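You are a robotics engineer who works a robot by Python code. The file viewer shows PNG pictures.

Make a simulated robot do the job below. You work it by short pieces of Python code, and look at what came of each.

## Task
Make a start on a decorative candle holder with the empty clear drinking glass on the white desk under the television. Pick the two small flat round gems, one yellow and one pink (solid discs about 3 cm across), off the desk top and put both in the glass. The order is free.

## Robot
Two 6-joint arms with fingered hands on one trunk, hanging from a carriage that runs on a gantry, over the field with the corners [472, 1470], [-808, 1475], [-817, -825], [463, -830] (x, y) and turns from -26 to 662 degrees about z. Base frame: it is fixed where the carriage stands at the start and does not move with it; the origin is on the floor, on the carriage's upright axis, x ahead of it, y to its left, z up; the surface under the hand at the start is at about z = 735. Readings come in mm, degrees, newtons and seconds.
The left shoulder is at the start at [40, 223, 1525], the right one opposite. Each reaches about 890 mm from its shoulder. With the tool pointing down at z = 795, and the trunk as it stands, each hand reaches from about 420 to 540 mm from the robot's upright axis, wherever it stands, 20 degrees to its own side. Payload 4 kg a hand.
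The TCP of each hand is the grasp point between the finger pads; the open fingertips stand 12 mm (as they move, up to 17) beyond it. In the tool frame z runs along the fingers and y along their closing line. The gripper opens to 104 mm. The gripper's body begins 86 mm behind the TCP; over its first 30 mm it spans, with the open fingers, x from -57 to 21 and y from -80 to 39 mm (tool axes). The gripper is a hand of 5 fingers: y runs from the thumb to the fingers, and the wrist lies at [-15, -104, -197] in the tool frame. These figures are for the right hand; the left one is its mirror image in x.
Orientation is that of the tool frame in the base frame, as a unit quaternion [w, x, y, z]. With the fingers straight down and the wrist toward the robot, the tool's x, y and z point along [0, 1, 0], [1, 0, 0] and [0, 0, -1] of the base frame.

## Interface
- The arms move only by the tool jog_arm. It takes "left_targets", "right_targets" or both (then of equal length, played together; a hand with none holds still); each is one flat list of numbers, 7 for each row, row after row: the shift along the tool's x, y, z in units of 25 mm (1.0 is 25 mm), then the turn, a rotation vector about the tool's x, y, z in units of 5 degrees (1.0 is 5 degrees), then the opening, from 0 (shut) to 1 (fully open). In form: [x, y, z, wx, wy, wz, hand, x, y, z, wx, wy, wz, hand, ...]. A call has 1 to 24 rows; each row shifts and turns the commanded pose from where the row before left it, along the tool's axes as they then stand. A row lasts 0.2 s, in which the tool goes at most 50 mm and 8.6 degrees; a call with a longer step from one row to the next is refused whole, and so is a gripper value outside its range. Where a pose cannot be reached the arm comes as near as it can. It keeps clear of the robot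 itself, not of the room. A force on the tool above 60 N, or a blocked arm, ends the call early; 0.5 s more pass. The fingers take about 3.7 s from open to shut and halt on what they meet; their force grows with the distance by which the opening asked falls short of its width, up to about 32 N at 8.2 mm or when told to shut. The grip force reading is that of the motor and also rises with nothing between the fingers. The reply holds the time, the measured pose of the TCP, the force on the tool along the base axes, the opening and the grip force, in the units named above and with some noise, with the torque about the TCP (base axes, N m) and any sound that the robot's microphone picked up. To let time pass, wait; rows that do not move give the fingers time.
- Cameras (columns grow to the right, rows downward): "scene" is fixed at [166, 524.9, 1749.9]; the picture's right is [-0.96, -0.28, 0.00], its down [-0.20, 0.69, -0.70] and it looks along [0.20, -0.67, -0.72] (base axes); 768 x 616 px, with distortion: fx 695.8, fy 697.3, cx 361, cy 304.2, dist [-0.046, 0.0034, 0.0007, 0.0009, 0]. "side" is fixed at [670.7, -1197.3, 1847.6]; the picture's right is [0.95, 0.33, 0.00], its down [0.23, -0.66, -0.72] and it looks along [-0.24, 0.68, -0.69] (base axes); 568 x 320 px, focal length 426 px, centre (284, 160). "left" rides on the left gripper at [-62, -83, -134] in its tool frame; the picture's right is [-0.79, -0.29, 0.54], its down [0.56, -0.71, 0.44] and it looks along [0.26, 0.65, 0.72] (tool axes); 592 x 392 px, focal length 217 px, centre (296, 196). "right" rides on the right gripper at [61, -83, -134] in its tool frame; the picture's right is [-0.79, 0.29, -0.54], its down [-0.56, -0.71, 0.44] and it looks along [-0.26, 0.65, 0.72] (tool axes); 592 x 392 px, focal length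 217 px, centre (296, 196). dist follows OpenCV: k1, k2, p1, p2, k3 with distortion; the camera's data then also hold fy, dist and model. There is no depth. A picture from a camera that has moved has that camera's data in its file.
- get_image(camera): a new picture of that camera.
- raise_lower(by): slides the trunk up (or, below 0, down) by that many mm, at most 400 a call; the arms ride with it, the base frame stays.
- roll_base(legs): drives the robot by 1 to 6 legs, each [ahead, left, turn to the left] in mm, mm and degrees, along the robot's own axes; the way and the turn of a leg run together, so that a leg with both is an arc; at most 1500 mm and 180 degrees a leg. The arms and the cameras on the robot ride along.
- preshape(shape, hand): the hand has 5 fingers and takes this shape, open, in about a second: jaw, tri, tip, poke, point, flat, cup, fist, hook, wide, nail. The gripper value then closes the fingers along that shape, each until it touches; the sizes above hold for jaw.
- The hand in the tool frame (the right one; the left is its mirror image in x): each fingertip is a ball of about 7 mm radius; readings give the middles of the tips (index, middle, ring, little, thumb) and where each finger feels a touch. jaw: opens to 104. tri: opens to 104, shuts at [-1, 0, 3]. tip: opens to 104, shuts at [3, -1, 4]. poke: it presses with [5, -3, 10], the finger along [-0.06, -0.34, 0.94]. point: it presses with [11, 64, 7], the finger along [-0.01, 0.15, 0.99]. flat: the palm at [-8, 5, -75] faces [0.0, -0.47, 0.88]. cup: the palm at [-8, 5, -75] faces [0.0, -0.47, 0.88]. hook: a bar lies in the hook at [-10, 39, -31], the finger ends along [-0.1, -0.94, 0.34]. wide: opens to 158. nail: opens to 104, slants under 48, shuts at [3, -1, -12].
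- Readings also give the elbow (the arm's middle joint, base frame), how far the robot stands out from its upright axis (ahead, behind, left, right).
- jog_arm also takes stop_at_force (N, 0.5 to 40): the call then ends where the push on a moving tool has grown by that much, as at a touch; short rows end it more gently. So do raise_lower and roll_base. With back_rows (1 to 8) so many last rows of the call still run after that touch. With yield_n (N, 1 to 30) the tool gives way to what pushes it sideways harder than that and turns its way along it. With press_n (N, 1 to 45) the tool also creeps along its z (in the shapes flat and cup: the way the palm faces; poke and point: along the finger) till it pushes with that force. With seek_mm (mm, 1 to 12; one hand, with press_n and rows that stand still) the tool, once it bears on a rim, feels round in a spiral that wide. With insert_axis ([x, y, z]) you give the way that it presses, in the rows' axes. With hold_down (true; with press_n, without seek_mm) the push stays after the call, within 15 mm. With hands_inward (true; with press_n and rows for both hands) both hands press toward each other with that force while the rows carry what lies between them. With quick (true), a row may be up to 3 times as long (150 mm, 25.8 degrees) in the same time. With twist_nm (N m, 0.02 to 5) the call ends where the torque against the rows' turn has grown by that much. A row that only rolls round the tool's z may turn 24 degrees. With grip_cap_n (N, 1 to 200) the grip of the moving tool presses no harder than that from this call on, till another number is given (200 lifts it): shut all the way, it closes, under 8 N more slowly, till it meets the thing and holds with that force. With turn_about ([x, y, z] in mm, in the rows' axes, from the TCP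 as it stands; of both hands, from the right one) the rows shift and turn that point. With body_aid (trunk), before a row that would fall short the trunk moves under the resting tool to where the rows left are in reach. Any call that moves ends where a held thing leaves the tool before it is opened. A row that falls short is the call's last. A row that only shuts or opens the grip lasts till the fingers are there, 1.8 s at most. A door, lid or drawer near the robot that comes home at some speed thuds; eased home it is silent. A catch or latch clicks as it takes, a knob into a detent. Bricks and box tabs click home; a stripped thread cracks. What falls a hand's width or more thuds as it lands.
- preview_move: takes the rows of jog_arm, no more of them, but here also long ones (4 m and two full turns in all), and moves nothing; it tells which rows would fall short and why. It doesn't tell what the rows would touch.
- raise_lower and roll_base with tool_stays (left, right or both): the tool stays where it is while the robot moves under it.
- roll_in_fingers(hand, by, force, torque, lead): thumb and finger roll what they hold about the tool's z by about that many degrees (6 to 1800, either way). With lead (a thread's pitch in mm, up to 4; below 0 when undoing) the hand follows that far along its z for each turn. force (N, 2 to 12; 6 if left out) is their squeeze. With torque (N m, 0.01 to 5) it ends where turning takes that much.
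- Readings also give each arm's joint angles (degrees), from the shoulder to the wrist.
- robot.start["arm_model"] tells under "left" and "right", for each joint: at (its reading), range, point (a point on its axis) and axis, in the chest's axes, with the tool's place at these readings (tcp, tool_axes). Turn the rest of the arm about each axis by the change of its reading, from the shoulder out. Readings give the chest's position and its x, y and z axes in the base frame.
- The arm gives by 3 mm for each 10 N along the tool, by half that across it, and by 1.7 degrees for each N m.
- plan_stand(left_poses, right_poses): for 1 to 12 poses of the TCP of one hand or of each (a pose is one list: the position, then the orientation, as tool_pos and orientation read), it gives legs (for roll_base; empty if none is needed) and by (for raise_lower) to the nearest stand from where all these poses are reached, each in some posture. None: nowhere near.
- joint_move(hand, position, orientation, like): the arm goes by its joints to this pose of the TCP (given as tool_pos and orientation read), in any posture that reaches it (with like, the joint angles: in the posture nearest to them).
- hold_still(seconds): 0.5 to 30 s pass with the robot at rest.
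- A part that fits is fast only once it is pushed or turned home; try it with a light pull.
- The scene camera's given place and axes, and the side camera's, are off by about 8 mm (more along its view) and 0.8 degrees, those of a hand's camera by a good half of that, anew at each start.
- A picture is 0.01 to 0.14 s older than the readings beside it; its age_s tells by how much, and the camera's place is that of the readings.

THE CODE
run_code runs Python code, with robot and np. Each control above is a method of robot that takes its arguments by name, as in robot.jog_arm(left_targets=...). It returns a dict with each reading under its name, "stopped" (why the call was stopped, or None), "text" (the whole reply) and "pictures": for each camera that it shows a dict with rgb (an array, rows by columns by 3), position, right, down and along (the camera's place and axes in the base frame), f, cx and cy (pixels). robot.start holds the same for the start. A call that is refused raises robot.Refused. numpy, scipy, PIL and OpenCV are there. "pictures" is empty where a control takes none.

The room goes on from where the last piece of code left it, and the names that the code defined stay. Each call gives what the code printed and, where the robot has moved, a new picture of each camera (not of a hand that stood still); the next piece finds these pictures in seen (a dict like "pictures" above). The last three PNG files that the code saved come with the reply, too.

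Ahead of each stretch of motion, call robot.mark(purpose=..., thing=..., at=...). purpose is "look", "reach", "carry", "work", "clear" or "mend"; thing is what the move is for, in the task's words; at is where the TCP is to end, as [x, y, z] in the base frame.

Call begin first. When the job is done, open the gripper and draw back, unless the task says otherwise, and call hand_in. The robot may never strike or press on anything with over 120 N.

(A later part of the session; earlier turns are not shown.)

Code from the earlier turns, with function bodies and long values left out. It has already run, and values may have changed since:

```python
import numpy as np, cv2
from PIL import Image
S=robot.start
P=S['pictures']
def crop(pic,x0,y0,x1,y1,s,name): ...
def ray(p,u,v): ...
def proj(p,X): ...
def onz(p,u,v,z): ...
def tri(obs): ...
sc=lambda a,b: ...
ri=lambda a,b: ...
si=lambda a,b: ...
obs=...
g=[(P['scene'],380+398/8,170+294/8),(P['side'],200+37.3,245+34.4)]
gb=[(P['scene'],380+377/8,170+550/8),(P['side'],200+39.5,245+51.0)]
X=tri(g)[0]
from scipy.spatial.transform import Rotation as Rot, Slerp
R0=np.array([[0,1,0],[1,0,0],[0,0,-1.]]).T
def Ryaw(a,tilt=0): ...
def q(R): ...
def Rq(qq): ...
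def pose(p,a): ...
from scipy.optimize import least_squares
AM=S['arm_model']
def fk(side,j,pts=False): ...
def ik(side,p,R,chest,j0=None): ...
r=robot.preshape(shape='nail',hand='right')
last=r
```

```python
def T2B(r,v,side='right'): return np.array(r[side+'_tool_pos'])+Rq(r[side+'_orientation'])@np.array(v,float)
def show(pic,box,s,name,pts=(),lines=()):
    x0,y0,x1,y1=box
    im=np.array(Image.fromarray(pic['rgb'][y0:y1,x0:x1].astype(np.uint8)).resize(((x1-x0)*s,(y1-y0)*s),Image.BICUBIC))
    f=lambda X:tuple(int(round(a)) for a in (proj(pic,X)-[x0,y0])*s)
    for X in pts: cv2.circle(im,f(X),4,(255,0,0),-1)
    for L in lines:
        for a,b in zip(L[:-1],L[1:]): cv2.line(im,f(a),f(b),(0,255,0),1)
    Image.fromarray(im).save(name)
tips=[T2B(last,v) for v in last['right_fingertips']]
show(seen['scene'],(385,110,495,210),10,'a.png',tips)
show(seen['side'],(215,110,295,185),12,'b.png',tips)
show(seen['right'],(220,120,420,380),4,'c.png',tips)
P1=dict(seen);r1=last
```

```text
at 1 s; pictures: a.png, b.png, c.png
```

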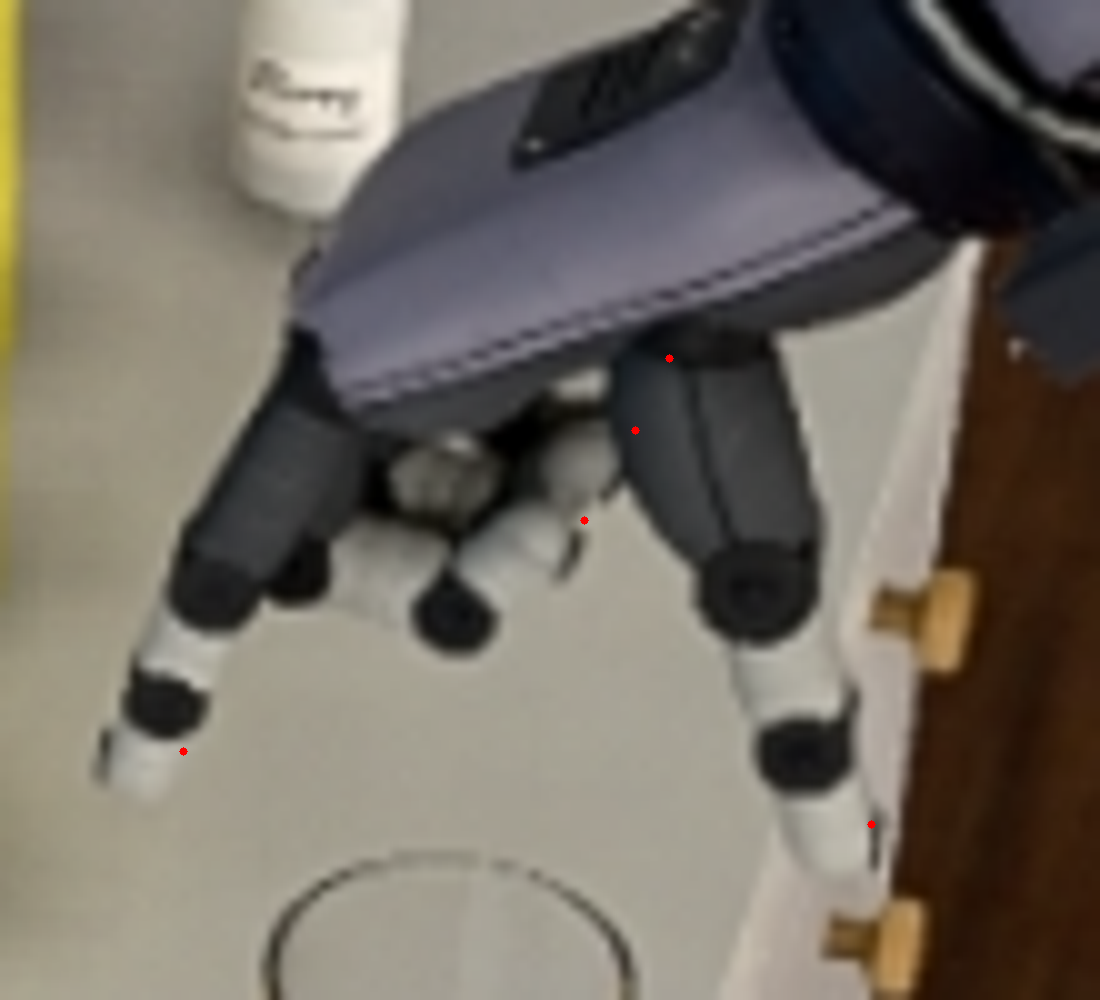

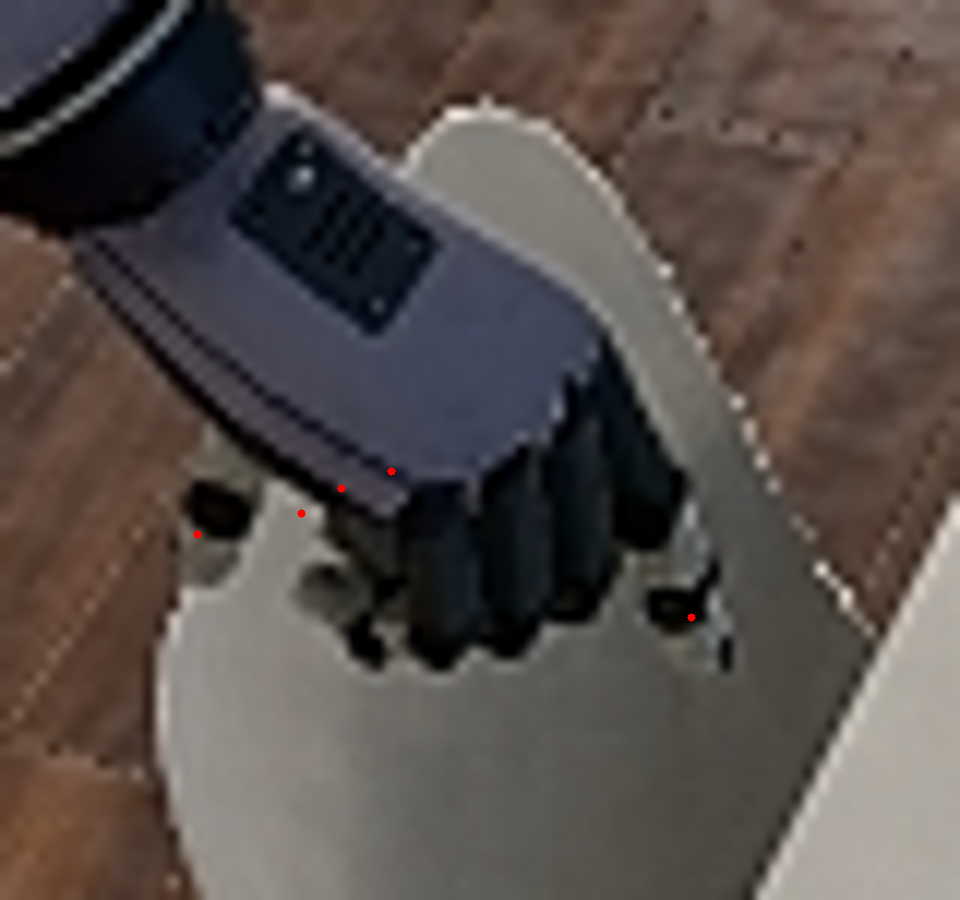

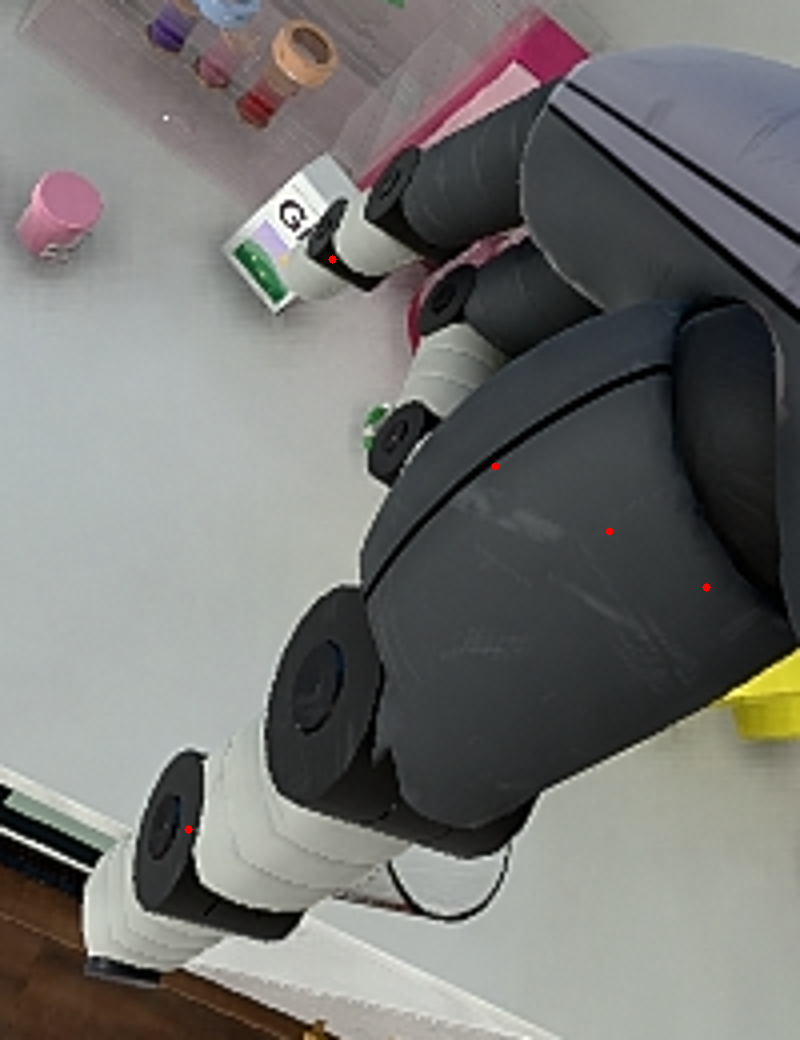

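```python
# bundle adjustment with 6-dof correction per camera (in camera axes)
def corr(p,c):
    B=np.array([p['right'],p['down'],p['along']]).T
    B2=B@Rot.from_rotvec(np.radians(c[3:])).as_matrix()
    o=dict(p);o['position']=p['position']+B@c[:3];o['right'],o['down'],o['along']=B2.T
    return o
CAMS=['scene','side','right']
OB=[] # cam, pic, u, v, name or xyz, sigma
for k,o in obs.items():
    for cam,x in zip(['scene','right','side'],o): OB.append((cam,x[0],x[1],x[2],k,0.7))
OB=[o for o in OB if not(o[0]=='scene' and o[4] in('yellow','pink'))]
OB+=[('scene',P['scene'],255+478/20,350+390/20,'yellow',.6),('scene',P['scene'],173+488/20,492+390/20,'pink',.6)]
for nm,gg in(('rim',g),('gbot',gb)):
    for cam,x in zip(['scene','side'],gg): OB.append((cam,x[0],x[1],x[2],nm,0.6 if nm=='rim' else 1.2))
OB+=[('scene',P1['scene'],385+14.2,110+76.5,tips[0],.8),('scene',P1['scene'],385+83.3,110+84.5,tips[4],.8),('scene',P1['scene'],385+53.7,110+53.5,tips[1],1),
('side',P1['side'],215+700/12,110+650/12,tips[0],.8),('side',P1['side'],215+208/12,110+562/12,tips[4],.8),
('right',P1['right'],220+312/4,120+274/4,tips[0],1.5),('right',P1['right'],220+150/4,120+903/4,tips[4],3)]
ZP={'gbot':(735,3),'yellow':(743,3),'pink':(743,3)}
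def BA(verbose=True):
    global C,PT
    names=sorted({o[4] for o in OB if isinstance(o[4],str)})
    x0=np.r_[np.zeros(18),np.concatenate([tri([(o[1],o[2],o[3]) for o in OB if isinstance(o[4],str) and o[4]==n])[0] for n in names])]
    def f(x):
        c={k:x[6*i:6*i+6] for i,k in enumerate(CAMS)};pt={n:x[18+3*i:21+3*i] for i,n in enumerate(names)}
        res=[]
        for cam,p,u,v,n,s in OB:
            X=pt[n] if isinstance(n,str) else n
            res+=list((proj(corr(p,c[cam]),X)-[u,v])/s)
        for k in CAMS:
            m=.6 if k=='right' else 1
            res+=list(c[k]/(m*np.array([6,6,10,.6,.6,.6])))
        for n,(z,s) in ZP.items(): res.append((pt[n][2]-z)/s)
        return np.array(res)
    s=least_squares(f,x0,loss='soft_l1',f_scale=2);x=s.x
    cov=np.sqrt(np.diag(np.linalg.inv(s.jac.T@s.jac)))
    C={k:x[6*i:6*i+6] for i,k in enumerate(CAMS)};PT={n:x[18+3*i:21+3*i] for i,n in enumerate(names)}
    if verbose:
        print(C);[print(n,PT[n],cov[18+3*i:21+3*i]) for i,n in enumerate(names)]
        e=s.fun[:2*len(OB)].reshape(-1,2);print('rms',e.std(),[(OB[i][0],OB[i][4],e[i]) for i in range(len(OB)) if np.abs(e[i]).max()>2])
BA()
cp=lambda cam,pics=None:corr((pics or seen)[cam],C[cam])
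sn=cp('scene',P);sd=cp('side',P);rg=cp('right',P)
print('box corner bottom',tri([(sn,150+103/4,270+965/4),(rg,122/4,117/4),(sd,200+695/4,90+230/4)]))
print('box corner top',tri([(sn,150+72/4,270+868/4),(sd,200+702/4,90+170/4)]))
print('box far top',onz(sd,200+722/4,90+107/4,785))
print('pig',tri([(sn,150+528/4,270+255/4),(rg,200,153),(sd,200+568/4,90+487/4)]),tri([(sn,150+605/4,270+232/4),(rg,797/4,665/4),(sd,200+524/4,90+484/4)]))
# curled finger joints
s1=cp('scene',P1);g1=cp('right',P1);d1=cp('side',P1)
B2T=lambda r,X:Rq(r['right_orientation']).T@(X-np.array(r['right_tool_pos']))
for nm,a,b in[('midDIP',(455,618),(400,440)),('midPIP',(297,570),(450,298)),('idxPIP',(215,592),(395,185)),('idxDIP',(166,708),(330,230)),('thIP',(803,755),(170,825)),('thMCP',(757,590),(320,685))]:
    X,e=tri([(s1,385+a[0]/10,110+a[1]/10),(g1,220+b[0]/4,120+b[1]/4)]);print(nm,B2T(r1,X),e)
for nm,a,xx in[('litPIP',(440,640),-50),('ringPIP',(505,630),-30),('midPIP',(575,598),-10),('litDIP',(368,645),-45),('littip',(325,590),-41)]:
    o,d=ray(d1,215+a[0]/12,110+a[1]/12);X=o+d*((-437.6+xx)-o[1])/d[1];print(nm,B2T(r1,X))
```

```text
{'scene': array([ 0.6, -3.9, -3.6, -0.1,  0.3, -0.2]), 'side': array([-1.6, -0.3, -4.2,  0.4, -0. , -0.3]), 'right': array([ 3. , -3.3, 10.1,  0. ,  0.5, -0.3])}
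bow [545.5 -47.  746. ] [2.7 3.  2.3]
gbot [ 353.4 -666.1  736.5] [2.8 3.5 2.5]
jarlid [ 594.1 -165.7  785.1] [2.5 2.7 2.2]
pink [556.1  89.5 743.3] [3.  3.6 2.2]
pinkjar1 [565.2  10.9 780.5] [2.8 3.3 2.2]
pinkjar2 [ 563.2 -368.9  782. ] [2.2 2.2 2.3]
rim [ 354.2 -666.2  827.9] [1.8 2.5 2.4]
yellow [ 535.1 -215.7  743.4] [2.3 2.4 1.9]
rms 0.26068703157989315 []
box corner bottom (array([594.2,  95.6, 733.8]), [1.2, 1.7, 1.7])
box corner top (array([590.9,  94. , 809. ]), [0.0, 0.0])
box far top [590.  229.9 785. ]
pig (array([ 556.6, -286.1,  761. ]), [2.1, 2.2, 1.5]) (array([ 522.5, -303.8,  769.2]), [1.3, 0.2, 1.2])
midDIP [ -2.5   8.3 -27.5] [0.0, 0.0]
midPIP [ -0.6  35.5 -33.6] [0.6, 0.6]
idxPIP [ 18.7  45.  -39.1] [0.2, 0.2]
idxDIP [ 17.9  52.5 -14.1] [0.2, 0.2]
thIP [ 10.5 -53.8 -21.9] [0.0, 0.0]
thMCP [ 15.9 -43.6 -55.8] [0.3, 0.3]
litPIP [-49.9  21.9 -44.6]
ringPIP [-30.   28.2 -31.4]
midPIP [-10.   36.5 -25.6]
litDIP [-45.    2.3 -32.2]
littip [-40.9  -8.8 -41.5]
at 1 s; pictures: none, as the robot has not moved
```

```python
Rz=lambda a:Rot.from_euler('z',a,degrees=True).as_matrix()
def ikb(p,R,st,j0=None,side='right'):
    bx,by,h,z=st
    return ik(side,Rz(-h)@(np.array(p,float)-[bx,by,z]),Rz(-h)@R,np.zeros(3),j0)
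rgs=np.array(AM['right']['range'])
def marg(j):
    m=np.minimum(j-rgs[:,0],rgs[:,1]-j);m[2]=999;m[3]=min(j[3]-22,m[3]);m[5]=min(m[5],abs(j[5]));return m.min()
import time,itertools
t0=time.time();res=[]
tg=[([556,90,738],-55),([354,-666,880],-60),([556,90,880],-55),([354,-666,800],-60),([535,-216,738],-55),([535,-216,880],-55)]
for h in (0,20,35,50):
  for bx in (-50,25,100):
    for by in (-75,0,75,150):
      for z in (1275,1350):
        js=[];ok=True
        for p,a in tg:
            j,e=ikb(p,Ryaw(a),(bx,by,h,z),[0,10,0,80,-30,-40,60])
            if e>1: ok=False;break
            js.append(j)
        if ok: res.append((min(marg(j) for j in js),(bx,by,h,z),js))
res.sort(key=lambda x:-x[0]);print(time.time()-t0,len(res))
for m,st,js in res[:6]: print(round(m,1),st);print(np.array(js))
```

```text
3.572279930114746 0
at 1 s; pictures: none, as the robot has not moved
```

```python
for ya in (-40,-55):
  print('yaw',ya,'reach map in the trunk axes, chest 590 above TCP; margin deg')
  for y in range(-150,-900,-75):
    row=[]
    for x in range(0,700,75):
        j,e=ikb([x,y,740],Ryaw(ya),(0,0,0,1330),[0,10,0,80,-30,-40,60])
        row.append('%4.0f'%marg(j) if e<1 else '   .')
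    print(y,''.join(row))
for ya in (-75,-100):
  print('yaw',ya)
  for y in range(-150,-900,-75):
    row=[]
    for x in range(0,700,75):
        j,e=ikb([x,y,740],Ryaw(ya),(0,0,0,1330),[0,10,0,80,-30,-40,60])
        row.append('%4.0f'%marg(j) if e<1 else '   .')
    print(y,''.join(row))
for ya in (-45,-75,-100,-130):
  print('glass height, yaw',ya,list(range(-450,600,75)))
  for y in range(-375,-1050,-75):
    row=[]
    for x in range(-450,600,75):
        j,e=ikb([x,y,860],Ryaw(ya),(0,0,0,1330),[0,30,0,80,0,-40,60])
        row.append('%4.0f'%marg(j) if e<1 else '   .')
    print(y,''.join(row))
```

```text
yaw -40 reach map in the trunk axes, chest 590 above TCP; margin deg
-150    .   .   .   .   .   .   .   3   7   .
-225    .   4   2   1   3   6   8  11  13   .
-300    .   4  15  16  17  17  18  19  20   .
-375    .   3  14  26  31  30  29  28  22   .
-450    .   1  12  24  37  42  39  36  14   .
-525    .   .  10  23  37  45  46  32   .   .
-600    .   .  10  23  32  38  39  15   .   .
-675    .   2   .  15  25  31  20   .   .   .
-750   11   5   2  13  22  10   .   .   .   .
-825    .   .   .   .   .   .   .   .   .   .
yaw -55 reach map in the trunk axes, chest 590 above TCP; margin deg
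-150    .   .   .   .   .   .   .   2   1   .
-225    .   1   .   .   1   4   7   9  12   .
-300    .   7  13  13  14  15  16  17  15   .
-375    .   6  17  28  27  27  26  26  14   .
-450    .   4  15  28  41  38  36  34   5   .
-525    .   2  13  26  40  48  44  28   .   .
-600    .   1  12  26  41  47  37  10   .   .
-675    .   2  16  28  35  38  18   .   .   .
-750    6   .   9  20  27  12   .   .   .   .
-825    .  11  14   7   .   .   .   .   .   .
yaw -75
-150    .   .   .   .   .   .   .   2   .   .
-225    .   .   .   .   .   3   6   9   .   .
-300    1  10   9  10  11  13  15  16  -5   .
-375    1  11  22  24  24  24  24  24  -8   .
-450    .   9  21  33  37  35  33  28   .   .
-525    .   7  19  32  46  44  41  19   .   .
-600    .   5  17  32  47  49  31  -9   .   .
-675    .   7  19  35  49  35   9   .   .   .
-750    .  15  27  36  30   6   .   .   .   .
-825    2  12  21  10   .   .   .   .   .   .
yaw -100
-150    .   .   .   .   .   .   .  -7   .   .
-225    .   .   .   .   0   3   6   9   .   .
-300    7   7   8   9  11  13  14  15   .   .
-375    7  18  22  22  22  22  23  15   .   .
-450    5  16  29  30  28  29  31   9   .   .
-525    3  14  27  34  32  34  31 -18   .   .
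-600    1  12  26  41  39  41  17   .   .   .
-675    2  13  27  44  43  25   .   .   .   .
-750    9  20  35  37  21   .   .   .   .   .
-825   24  26  19  -9   .   .   .   .   .   .
glass height, yaw -45 [-450, -375, -300, -225, -150, -75, 0, 75, 150, 225, 300, 375, 450, 525]
-375    .   .   .   .   .   .   .   .   5  12  18  27  29  28
-450  -20   .   .   .   .   .   .   .   .   9  21  30  40  39
-525    .   .   .   .   .   .   .   .   .   .  17  35  46  48
-600    .   .   .   .   .   .   .   .   .   .   .  41  55  48
-675    .   .   .   .   .   .   .   .   .   .   .  43  52  32
-750    .   .   .   .   .   .   .   .   .   .  17  39  31   .
-825    .   .   .   .   .   .   .   .   .   3  27  19   .   .
-900    .   .   .   .   .   .   .   .   .   .   .   .   .   .
-975    .   .   .   .   .   .   .   .   .   .   .   .   .   .
glass height, yaw -75 [-450, -375, -300, -225, -150, -75, 0, 75, 150, 225, 300, 375, 450, 525]
-375    .   .   .   .   .   .   .   1  11  16  24  24  24  24
-450    .   .   .   .   .   .   .   .   8  17  24  23  26  31
-525    .   .   .   .   .   .   .   .   .  12  29  28  30  35
-600  -17   .   .   .   .   .   .   .   .   .  30  36  37  39
-675    .   .   .   .   .   .   .   .   .   .  26  46  46  21
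-750    .   .   .   .   .   .   .   .   .   .  35  47  25   .
-825    .   .   .   .   .   .   .   .   .  16  39  18   .   .
-900    .   .   .   .   .   .   5   8  22  15   .   .   .   .
-975    .   .   .   .   .   .   .   .   .   .   .   .   .   .
glass height, yaw -100 [-450, -375, -300, -225, -150, -75, 0, 75, 150, 225, 300, 375, 450, 525]
-375    .   .   .   .   .   .   .  10  14  13  10  10  12  17
-450    .   .   .   .   .   .   .   3  13  10   8  10  14  20
-525    .   .   .   .   .   .   .   .   .  17  12  13  18  25
-600    .   .   .   .   .   .   .   .   .   .  22  20  25  23
-675  -20   .   .   .   .   .   .   .   .   .  33  29  34   .
-750    .   .   .   .   .   .   .   .   .   .  42  37   4   .
-825    .   .   0   .   .   .   .   .   .  38  31   .   .   .
-900    .   .   .   .   5   .   0  15  25  -2   .   .   .   .
-975    .   .   .   .   .   .   .   .   .   .   .   .   .   .
glass height, yaw -130 [-450, -375, -300, -225, -150, -75, 0, 75, 150, 225, 300, 375, 450, 525]
-375    .   .   .   .   .   .   5   2   .   .   .   .   .   5
-450    .   .   .   .   .   .   .   5   .   .   .   .   0  10
-525    .   .   .   .   .   .   .   .   4   .   .   .   6   9
-600    .   .   .   .   .   .   .   .   .  12   4   6  14   .
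-675    .   .   .   .   .   .   .   .   .  24  13  16   3   .
-750    .   .   .   .   .   .   .   .   .  29  24   9   .   .
-825    .   .   .   .   .   .   .   .  32  30   .   .   .   .
-900    .   .   .   .  11   9  22  17   .   .   .   .   .   .
-975    .   .   .   .   .   .   .   .   .   .   .   .   .   .
at 1 s; pictures: none, as the robot has not moved
```

```python
for z in (1330,1355,1380):
    print('chest',z)
    for st,p,a in[((0,0,35,z),[556,90,736],-55),((0,0,35,z),[556,90,860],-55),((0,0,38,z),[556,90,736],-55),((0,0,0,z),[535,-216,736],-55),((0,0,0,z),[535,-216,860],-55),((0,0,0,z),[354,-666,870],-55),((0,0,0,z),[354,-666,800],-55),((0,0,0,z),[354,-620,930],-55)]:
        j,e=ikb(p,Ryaw(a),st,[0,10,0,80,-30,-40,60]);print('  ',st[2],p,j,round(e,1),round(marg(j)))
    j,e=ikb([592,425,1030],Ryaw(0),(0,0,0,z),None,'left');print('  left',j,e,fk('left',j,True)[2][3]+[0,0,z])
for nm,a,b in[('cup1 rim',(101,426),(412,139)),('cup2 rim',(135,370),(408,160)),('cup3 rim',(167,320),(403,184))]:
    print(nm,tri([(sn,*a),(sd,*b)]))
```

```text
chest 1330
   35 [556, 90, 736] [ 22.5 -12.9   0.   46.5 -49.8 -79.5 109.6] 0.0 10
   35 [556, 90, 860] [ 20.1 -16.5   0.   72.6 -52.6 -95.6  91.9] 0.0 6
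   38 [556, 90, 736] [ 20.2 -10.8   0.   50.8 -47.4 -81.3 109.1] 0.0 12
   0 [535, -216, 736] [ 16.3 -13.9   0.   55.1 -52.3 -60.   79.3] 0.0 9
   0 [535, -216, 860] [ 15.1 -18.7   0.   80.  -49.9 -76.2  60.6] 0.0 4
   0 [354, -666, 870] [-30.6  65.4   0.   93.7  20.2 -48.8  84.7] 0.0 35
   0 [354, -666, 800] [-16.8  47.9   0.   80.6  12.9 -46.6  68.9] 0.0 47
   0 [354, -620, 930] [-39.4  79.2   0.  106.7  21.7 -56.6 101.6] 24.0 27
  left [ 28.6  26.8   0.   96.   26.6 -87.    2.7] 5.044351973940166e-13 [ 213.7  378.4 1075.1]
chest 1355
   35 [556, 90, 736] [ 24.7 -12.2   0.   38.  -50.  -75.3 114.3] 0.0 11
   35 [556, 90, 860] [ 19.8 -15.8   0.   68.6 -51.7 -92.7  95.1] 0.0 7
   38 [556, 90, 736] [ 22.1 -10.1   0.   43.  -47.6 -77.2 113.4] 0.0 13
   0 [535, -216, 736] [ 17.9 -12.9   0.   47.8 -54.1 -56.3  84.6] 0.0 10
   0 [535, -216, 860] [ 14.6 -17.8   0.   76.1 -49.9 -73.1  63.8] 0.0 5
   0 [354, -666, 870] [-24.3  57.4   0.   89.4  17.5 -49.5  76.9] 0.0 42
   0 [354, -666, 800] [-13.3  43.8   0.   75.   10.6 -43.9  65.8] 0.0 44
   0 [354, -620, 930] [-43.2  79.4   0.  105.2  18.6 -51.9 105.4] 8.8 23
  left [ 26.7  26.1   0.   94.3  25.8 -83.5   1.9] 2.624574766621181e-13 [ 205.8  374.3 1092.5]
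chest 1380
   35 [556, 90, 736] [ 28.5 -11.4   0.   26.4 -50.8 -70.1 120.5] 0.0 4
   35 [556, 90, 860] [ 19.8 -15.1   0.   64.1 -51.  -89.7  98.4] 0.0 8
   38 [556, 90, 736] [ 25.2  -9.5   0.   33.  -48.2 -72.3 118.7] 0.0 11
   0 [535, -216, 736] [ 20.4 -11.9   0.   38.8 -56.8 -52.2  91. ] 0.0 11
   0 [535, -216, 860] [ 14.4 -16.8   0.   71.7 -50.  -70.   67.2] 0.0 6
   0 [354, -666, 870] [-19.8  51.7   0.   84.7  14.9 -48.3  71.9] 0.0 46
   0 [354, -666, 800] [ -9.9  40.3   0.   68.8   8.4 -40.4  63.2] 0.0 40
   0 [354, -620, 930] [-34.3  66.6   0.  102.8  16.5 -54.8  91.9] 0.0 32
  left [ 25.   25.2   0.   92.2  25.  -80.    1. ] 3.6612376338026417e-13 [ 199.   369.7 1110.7]
cup1 rim (array([723.1,  48.3, 851. ]), [1.6, 1.6])
cup2 rim (array([725.3, -66.7, 851.2]), [0.1, 0.1])
cup3 rim (array([ 725.8, -184.8,  851. ]), [1.0, 1.0])
at 1 s; pictures: none, as the robot has not moved
```

```python
robot.mark(purpose='reach',thing='pink gem',at=[556,90,745])
r=robot.roll_base(legs=[[0,0,38]]);print(r['stopped'],r['right_tool_pos'],r['left_tool_pos'],r['robot x, y, heading'])
r2=r;P2={}
for c in CAMS:
    g_=robot.get_image(camera=c);P2[c]=g_['pictures'][c]
Image.fromarray(P2['right']['rgb']).resize((1184,784),Image.BICUBIC).save('a.png')
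if r['stopped'] is None:
    r=robot.raise_lower(by=-170,tool_stays='left');print(r['text'])
last=r
```

```text
None [516.4, -156.9, 1047.1] [213.8, 697.6, 1032.0] [2.3, -5.5, 37.3]
time_s: 6.0
left_tool_pos: [213.9, 697.4, 1031.0]
left_orientation: [0.0, 0.444, 0.896, -0.001]
left_ft_force: [0.4, -0.1, 0.2]
left_ft_torque: [0.04, -0.01, -0.01]
left_gripper_width: 103.9
left_grip_force: 0.1
left_shape: jaw
left_fingertips: [[-10.8, 58.1, 2.5], [10.3, 58.4, 4.6], [30.7, 59.2, -0.4], [55.3, 55.1, -18.3], [0.0, -58.6, 1.7]]
left_joint angles: [26.8, 26.1, 0.0, 94.4, 25.8, -83.7, 1.9]
left_elbow: [-63.9, 423.6, 1092.9]
right_tool_pos: [515.6, -156.5, 878.6]
right_orientation: [0.001, 0.443, 0.897, 0.0]
right_ft_force: [0.4, 0.4, 0.0]
right_ft_torque: [0.02, 0.01, -0.01]
right_gripper_width: 104.1
right_grip_force: 0.2
right_shape: nail
right_fingertips: [[10.8, 57.7, 3.5], [-9.8, -4.0, -47.0], [-26.0, -7.6, -55.1], [-42.5, -10.3, -61.6], [-0.2, -60.1, 2.4]]
right_joint angles: [-47.4, 59.5, 0.0, 118.9, 9.2, -32.1, 51.6]
right_elbow: [259.7, -453.1, 1215.1]
trunk travel left (down, up): [-528.0, 272.0]
robot x, y, heading: [2.3, -5.5, 37.3]
stands out: [668.0, 142.0, 487.0, 599.0]
chest position: [-0.0, 0.2, 1354.4]
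chest axes: [[0.795, 0.6066, 0.0], [-0.6066, 0.795, 0.0], [0.0, 0.0, 1.0]]
at 6 s; pictures: scene, right, left, side, a.png
```

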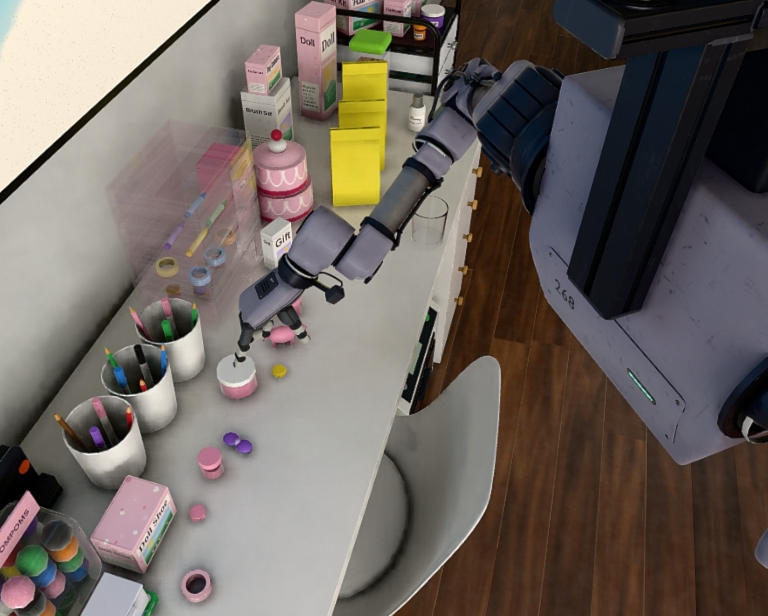

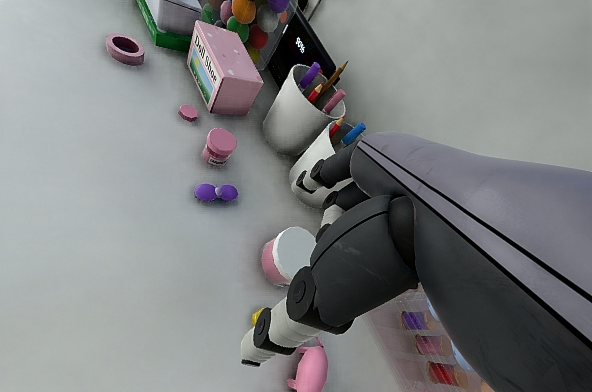

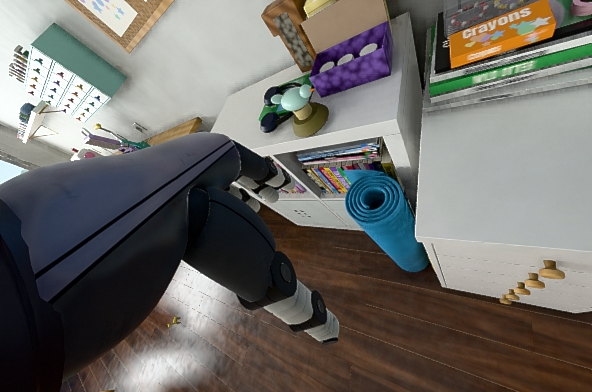

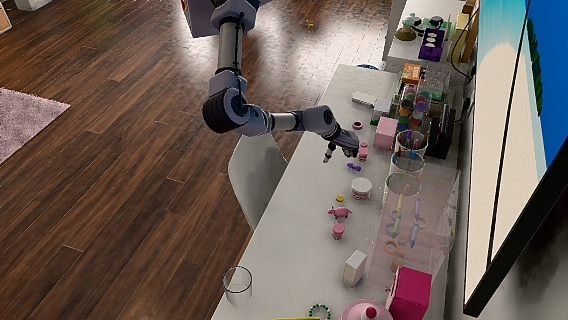

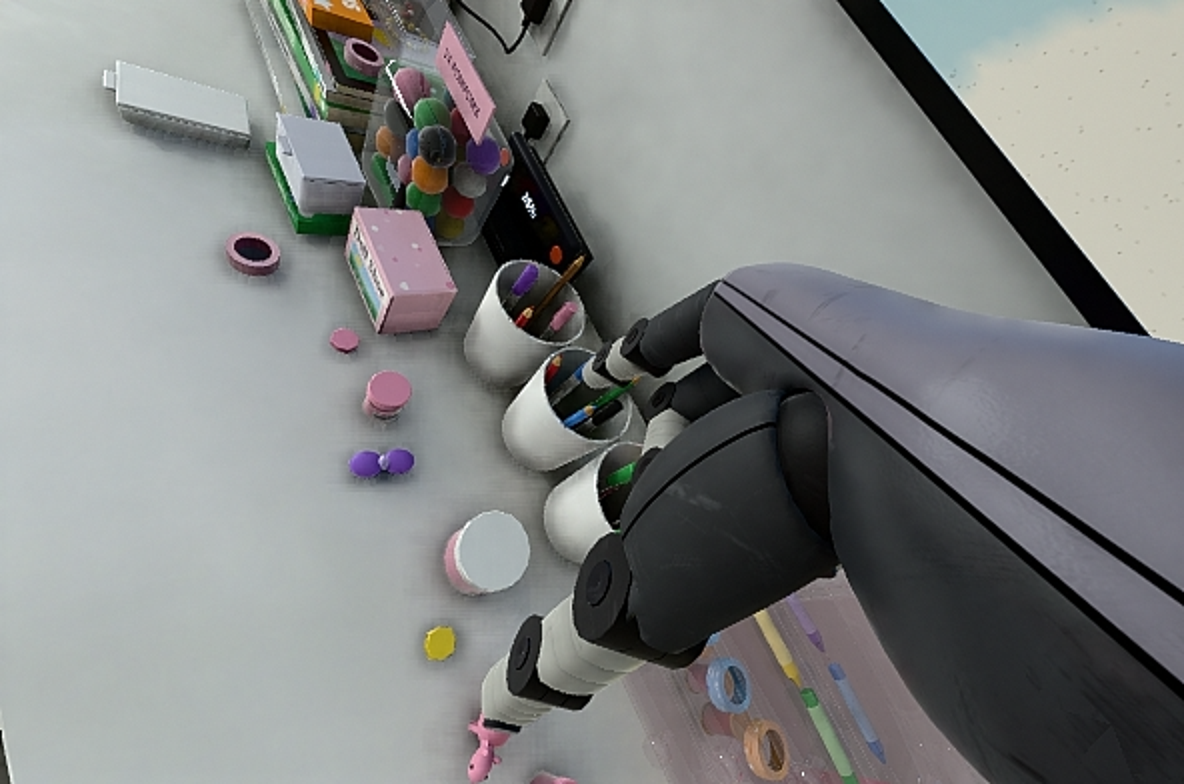

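```python
P3=dict(seen);r3=last
show(cp('right',P2),(150,155,280,340),6,'a.png',list(PT.values()))
show(cp('right',P3),(165,90,265,215),8,'b.png',list(PT.values()))
tips3=[T2B(r3,v) for v in r3['right_fingertips']]
show(cp('scene',P3),(220,290,330,390),9,'c.png',tips3)
```

```text
at 6 s; pictures: a.png, b.png, c.png
```

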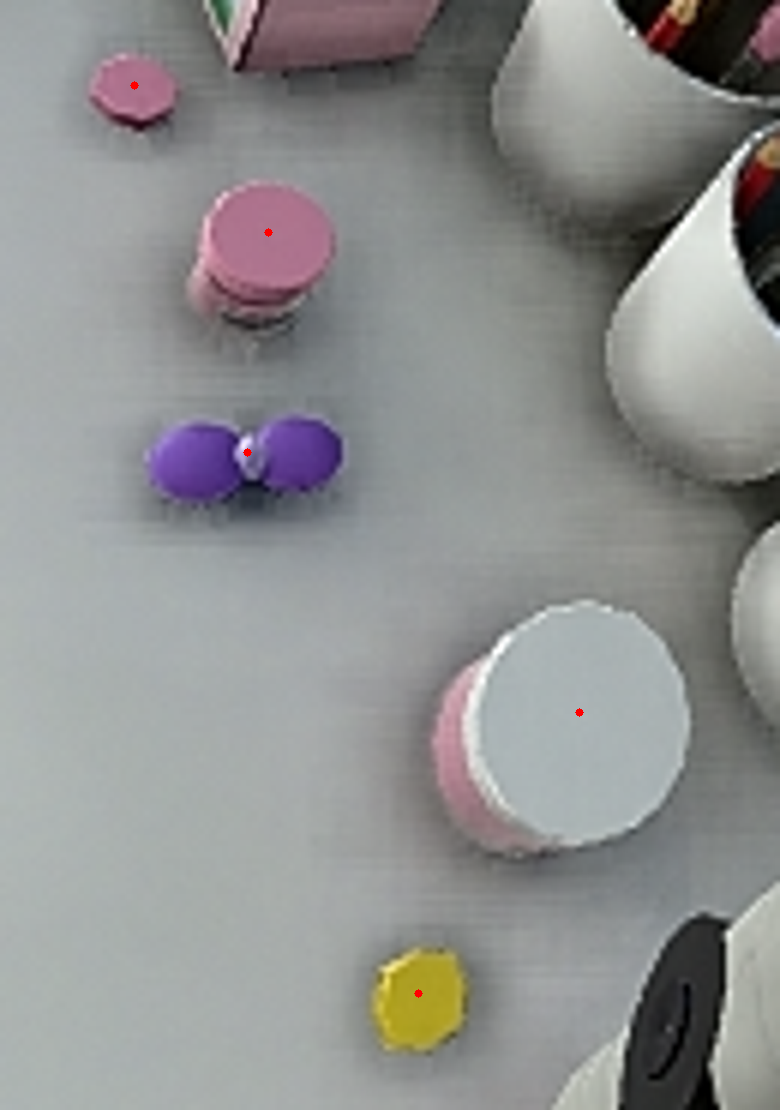

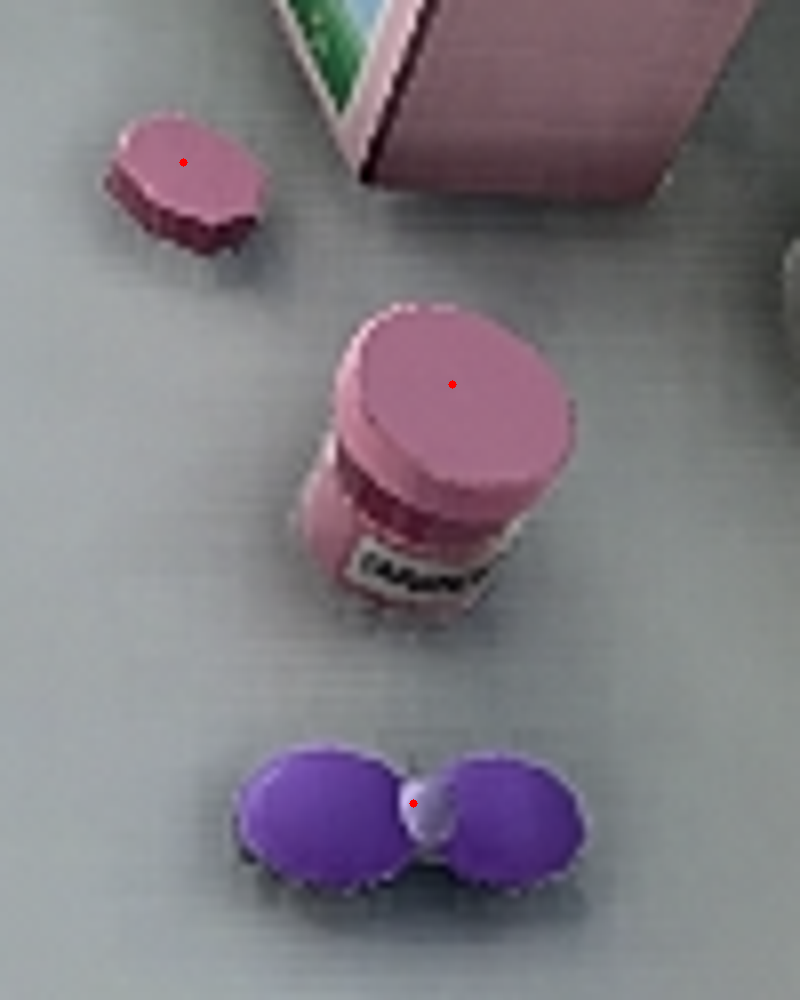

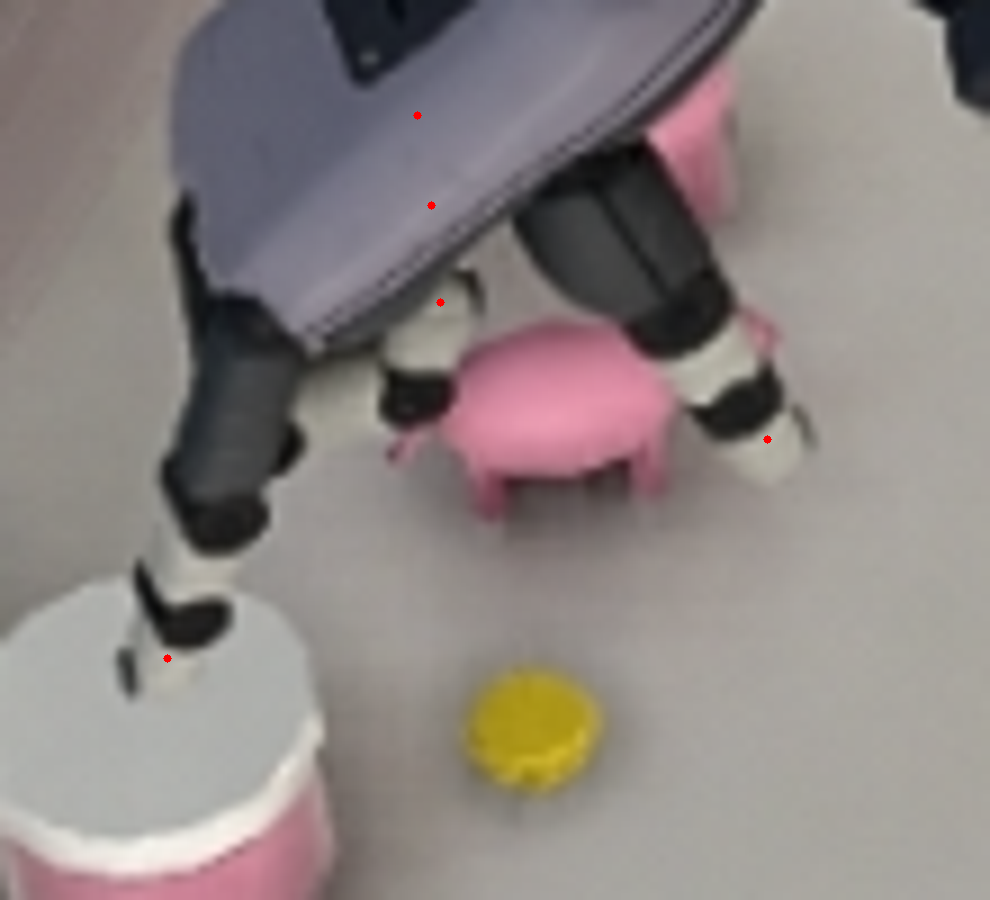

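```python
for n,(a,b) in {'pink':(135,86),'pinkjar1':(270,236),'bow':(250,457),'jarlid':(585,723),'yellow':(422,999)}.items(): OB.append(('right',P2['right'],150+a/6,155+b/6,n,.7))
for n,(a,b) in {'pink':(192,167),'pinkjar1':(465,394),'bow':(430,810)}.items(): OB.append(('right',P3['right'],165+a/8,90+b/8,n,.7))
OB+=[('scene',P3['scene'],220+165/9,290+665/9,tips3[0],.8),('scene',P3['scene'],220+767/9,290+447/9,tips3[4],.8)]
BA()
from scipy.interpolate import BSpline
def path_rows(r,ctrl,R1,o0,o1,step=32,rstep=6,nmin=3,p0=None,R_0=None):
    """smooth Bezier-like path through control points (base frame) -> jog rows"""
    p0=np.array(r['right_tool_pos'] if p0 is None else p0,float);Ra=Rq(r['right_orientation']) if R_0 is None else R_0
    cps=np.array([p0]+[np.array(c,float) for c in ctrl]);k=min(2,len(cps)-1)
    kn=np.r_[[0]*k,np.linspace(0,1,len(cps)-k+1),[1]*k];cur=BSpline(kn,cps,k)(np.linspace(0,1,400))
    s=np.r_[0,np.cumsum(np.linalg.norm(np.diff(cur,axis=0),axis=1))]
    rv=Rot.from_matrix(Ra.T@R1).as_rotvec()
    n=int(min(24,max(nmin,np.ceil(1.3*s[-1]/step),np.ceil(1.3*np.degrees(np.linalg.norm(rv))/rstep))))
    t=(np.arange(n)+.5)/n;w=np.minimum(1,np.minimum(t,1-t)/.25+.15);u=np.cumsum(w)/w.sum()
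    rows=[];p=p0;R=Ra;pts=[]
    for i,ui in enumerate(u):
        pn=np.array([np.interp(ui*s[-1],s,cur[:,a]) for a in range(3)]);Rn=Ra@Rot.from_rotvec(rv*ui).as_matrix()
        rows+=list(R.T@(pn-p)/25)+list(np.degrees(Rot.from_matrix(R.T@Rn).as_rotvec())/5)+[o0+(o1-o0)*min(1,(i+1)/(.85*n))]
        p,R=pn,Rn;pts.append(pn)
    return [float(x) for x in rows],np.array(pts)
def brief(r):
    print('stopped',r['stopped'])
    for l in r['text'].split('\n'):
        if not l.startswith(('left_','trunk','stands','chest axes')): print(l)
Rg=Ryaw(-58)
G=PT['pink'];tp=G-Rg@np.array([3.5,0,0])
rows,pts=path_rows(last,[[tp[0]-8,tp[1]-10,875],[tp[0],tp[1],805]],Rg,1,.38)
print(pts)
pv=robot.preview_move(right_targets=rows);print(pv['text'])
```

```text
{'scene': array([ 0.4, -3.9, -0.6, -0.1,  0.3,  0. ]), 'side': array([-2.4, -1. , -4.8,  0.3,  0. , -0.2]), 'right': array([ 1.9, -3.1, 10.8,  0. ,  0.7, -0.2])}
bow [547.1 -49.1 746.8] [1.3 1.1 1.9]
gbot [ 353.4 -666.7  736.6] [2.7 3.5 2.5]
jarlid [ 594.8 -168.1  785.9] [1.4 1.2 1.9]
pink [557.7  87.4 743.9] [1.3 1.3 1.7]
pinkjar1 [566.6   8.7 780.8] [1.3 1.2 1.8]
pinkjar2 [ 563.6 -370.1  782.7] [1.6 1.6 2.1]
rim [ 354.1 -666.6  828. ] [1.7 2.4 2.3]
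yellow [ 536.  -217.1  744. ] [1.3 1.2 1.7]
rms 0.335221051058219 []
[[ 516.1 -152.7  878.5]
 [ 517.  -145.9  878.4]
 [ 518.3 -136.2  878.1]
 [ 520.1 -123.5  877.7]
 [ 522.2 -108.   877. ]
 [ 524.3  -92.5  876.1]
 [ 526.5  -77.1  874.9]
 [ 528.7  -61.6  873.4]
 [ 530.9  -46.2  871.7]
 [ 533.1  -30.8  869.5]
 [ 535.4  -15.6  866.9]
 [ 537.7   -0.4  863.8]
 [ 540.1   14.6  860. ]
 [ 542.5   29.4  855.3]
 [ 544.9   43.8  849.6]
 [ 547.4   57.4  842.4]
 [ 550.    69.8  833.2]
 [ 552.    78.2  823.7]
 [ 553.4   82.8  815.2]
 [ 554.3   84.9  808.7]
 [ 554.7   85.6  805. ]]
right hand would fall short: row 16, 17, 18, 19, 20 (row 16: the arm would meet the robot's body; short by 7.0 mm and 2.0 degrees; another posture of the arm reaches the last pose; with body_aid the robot looks for a place from which the rows are in reach)
right fingertips at the last pose, as now bent (base frame): [[594.0, 41.0, 802.0], [544.0, 83.0, 852.0], [529.0, 77.0, 860.0], [514.0, 71.0, 867.0], [523.0, 135.0, 803.0]]
at 6 s; pictures: scene, side
```

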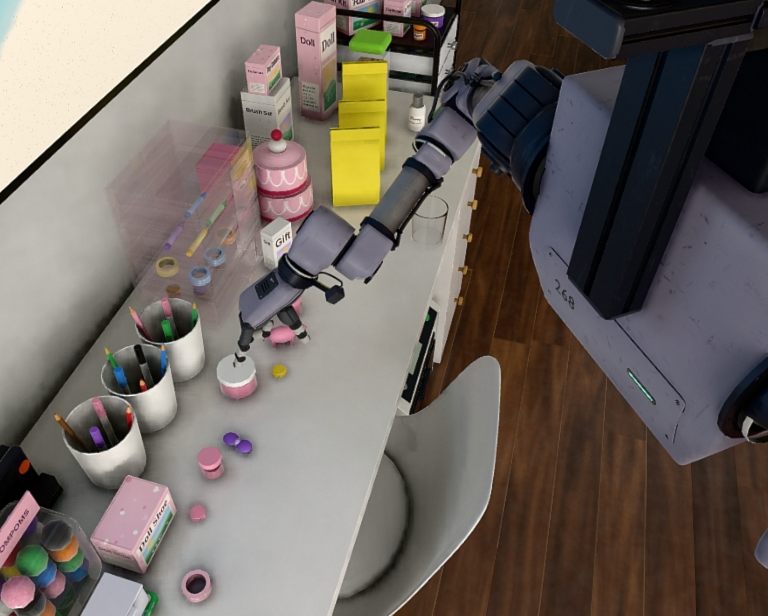

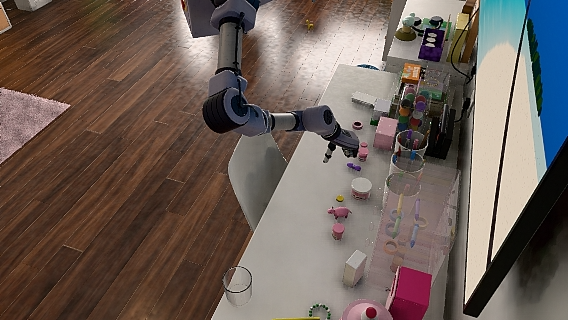

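```python
st=(0,0,37.3,1354.4)
def prev(p,a,via=None):
    rows,_=path_rows(last,([via] if via is not None else [])+[p],Ryaw(a),1,.38)
    t=robot.preview_move(right_targets=rows)['text'].split('\n')[0]
    j,e=ikb(p,Ryaw(a),st,[0,10,0,80,-30,-40,60]);print(np.array(p),a,j,t[:150])
for a in (-52,-45,-38):
    for z in (830,800,738): prev([555,86,z],a,[550,30,860])
# yellow from heading h, seen as the same relative pose now
for h in (0,5,10):
  for a in (-50,-35):
    for z in (830,738):
        p=Rz(37.3-h)@np.array([533,-219,z]);print(h,a,end=' ');prev(p,a+37.3-h,p+[0,-60,860-z])
```

```text
[555  86 830] -52 [ 16.9 -13.    0.   68.4 -49.3 -89.   95.8] right hand would fall short: row 17, 18, 19, 20 (row 17: the arm would meet the robot's body; short by 11.0 mm and 4.0 degrees; another posture of the
[555  86 800] -52 [ 17.3 -12.2   0.   62.3 -48.8 -85.1  99.9] right hand would fall short: row 17, 18, 19, 20 (row 17: the arm would meet the robot's body; short by 6.0 mm and 2.0 degrees; another posture of the 
[555  86 738] -52 [ 20.4 -10.5   0.   45.9 -48.7 -76.  109.7] every row is in reach
[555  86 830] -45 [ 14.6 -13.1   0.   71.5 -49.7 -85.1  89.2] right hand would fall short: row 15, 16, 17, 18 (row 15: the arm would meet the robot's body; short by 4.0 mm and 1.0 degrees; another posture of the 
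[555  86 800] -45 [ 14.9 -12.2   0.   65.6 -49.4 -81.3  93.3] right hand would fall short: row 16, 17, 18 (row 16: the arm would meet the robot's body; short by 10.0 mm and 3.0 degrees; another posture of the arm
[555  86 738] -45 [ 17.6 -10.5   0.   49.9 -49.9 -72.5 103.2] every row is in reach
[555  86 830] -38 [ 12.4 -13.    0.   74.6 -49.4 -81.2  82.5] right hand would fall short: row 15, 16, 17 (row 15: the arm would meet the robot's body; short by 10.0 mm and 3.0 degrees; another posture of the arm
[555  86 800] -38 [ 12.7 -12.1   0.   68.8 -49.3 -77.3  86.7] right hand would fall short: row 15, 16, 17 (row 15: the arm would meet the robot's body; short by 4.0 mm and 1.0 degrees; another posture of the arm 
[555  86 738] -38 [ 15.1 -10.3   0.   53.6 -50.4 -68.7  96.6] every row is in reach
0 -50 [556.7 148.8 830. ] -12.700000000000003 [ 12.9 -16.    0.   73.6 -47.8 -67.1  61.9] right hand would fall short: row 10, 11, 12, 13 (row 10: the arm would meet the robot's body; short by 6.0 mm and 1.0 degrees; another posture of the 
0 -50 [556.7 148.8 738. ] -12.700000000000003 [ 15.8 -12.4   0.   51.9 -52.1 -54.   77.8] right hand would fall short: row 12, 13, 14, 15 (row 12: the arm would meet the robot's body; short by 8.0 mm and 1.0 degrees; another posture of the 
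0 -35 [556.7 148.8 830. ] 2.299999999999997 [ 10.1 -14.6   0.   79.3 -39.1 -61.3  44.1] right hand would fall short: row 11, 12, 13 (row 11: the arm would meet the robot's body; short by 12.0 mm and 1.0 degrees; another posture of the arm
0 -35 [556.7 148.8 738. ] 2.299999999999997 [ 12.4 -11.1   0.   58.2 -44.5 -46.6  59. ] every row is in reach
5 -50 [567.5  99.7 830. ] -17.700000000000003 [ 10.2 -11.7   0.   78.7 -44.1 -70.3  63.3] right hand would fall short: row 12 (row 12: the arm would meet the robot's body; short by 4.0 mm and 1.0 degrees; another posture of the arm reaches 
5 -50 [567.5  99.7 738. ] -17.700000000000003 [ 12.4  -8.9   0.   57.9 -47.8 -56.8  77.7] every row is in reach
5 -35 [567.5  99.7 830. ] -2.700000000000003 [  7.2 -10.    0.   84.1 -35.9 -64.3  46.7] every row is in reach
5 -35 [567.5  99.7 738. ] -2.700000000000003 [  9.   -7.4   0.   63.6 -40.8 -49.3  60.1] every row is in reach
10 -50 [574.1  49.9 830. ] -22.700000000000003 [  7.1  -7.    0.   83.6 -40.2 -73.5  65.5] every row is in reach
10 -50 [574.1  49.9 738. ] -22.700000000000003 [  8.9  -5.2   0.   63.4 -43.7 -59.5  78.6] every row is in reach
10 -35 [574.1  49.9 830. ] -7.700000000000003 [  3.9  -5.    0.   88.7 -32.6 -67.2  50.2] every row is in reach
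10 -35 [574.1  49.9 738. ] -7.700000000000003 [  5.5  -3.5   0.   68.6 -37.3 -51.8  62.3] every row is in reach
at 6 s; pictures: scene, side
```

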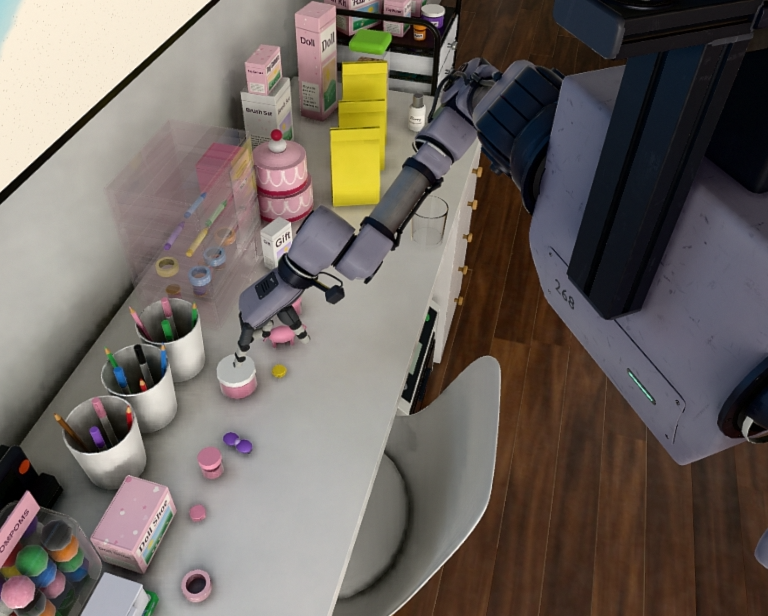

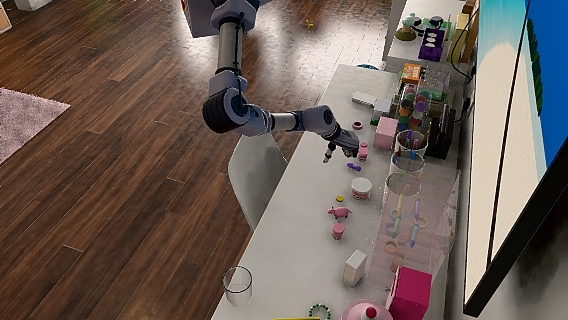

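```python
z=1354.4
for bx,by in((0,75),(15,80)):
  for h,p,a in[(37.3,[555,86,736],-58),(37.3,[555,86,860],-58),(0,[533,-219,736],-55),(0,[533,-219,850],-55),(0,[354,-666,880],-55),(0,[354,-666,800],-55),(0,[380,-580,900],-55)]:
        j,e=ikb(p,Ryaw(a),(bx,by,h,z),[0,10,0,80,-30,-40,60]);print(bx,by,h,p,j,round(e,1),round(marg(j)))
```

```text
0 75 37.3 [555, 86, 736] [ 13.   -5.4   0.   57.7 -42.8 -79.6 108.2] 0.0 18
0 75 37.3 [555, 86, 860] [ 11.   -7.1   0.   83.5 -44.1 -97.3  92.1] 0.0 16
0 75 0 [533, -219, 736] [ 16.6  -5.5   0.   52.4 -44.7 -54.7  77.7] 0.0 17
0 75 0 [533, -219, 850] [ 13.9  -7.8   0.   78.6 -39.3 -72.8  60.8] 0.0 15
0 75 0 [354, -666, 880] [-18.   60.3   0.   76.1  28.5 -42.4  64.2] 0.0 42
0 75 0 [354, -666, 800] [ -3.3  46.2   0.   57.5  22.  -35.9  50. ] 0.0 35
0 75 0 [380, -580, 900] [-20.7  58.8   0.   93.   19.8 -55.6  75.6] 0.0 45
15 80 37.3 [555, 86, 736] [ 10.2  -6.1   0.   61.4 -43.5 -80.4 107.7] 0.0 17
15 80 37.3 [555, 86, 860] [  8.6  -8.2   0.   86.5 -45.3 -97.6  91.6] 0.0 15
15 80 0 [533, -219, 736] [ 13.6  -5.3   0.   56.8 -43.7 -55.4  76.2] 0.0 18
15 80 0 [533, -219, 850] [ 11.4  -7.5   0.   82.1 -38.8 -73.3  59.8] 0.0 15
15 80 0 [354, -666, 880] [-23.2  63.1   0.   77.1  29.4 -39.2  68.2] 0.0 39
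15 80 0 [354, -666, 800] [ -6.5  47.6   0.   58.8  23.3 -34.6  51.4] 0.0 35
15 80 0 [380, -580, 900] [-27.1  63.5   0.   94.3  20.5 -51.9  81.7] 0.0 39
at 6 s; pictures: none, as the robot has not moved
```

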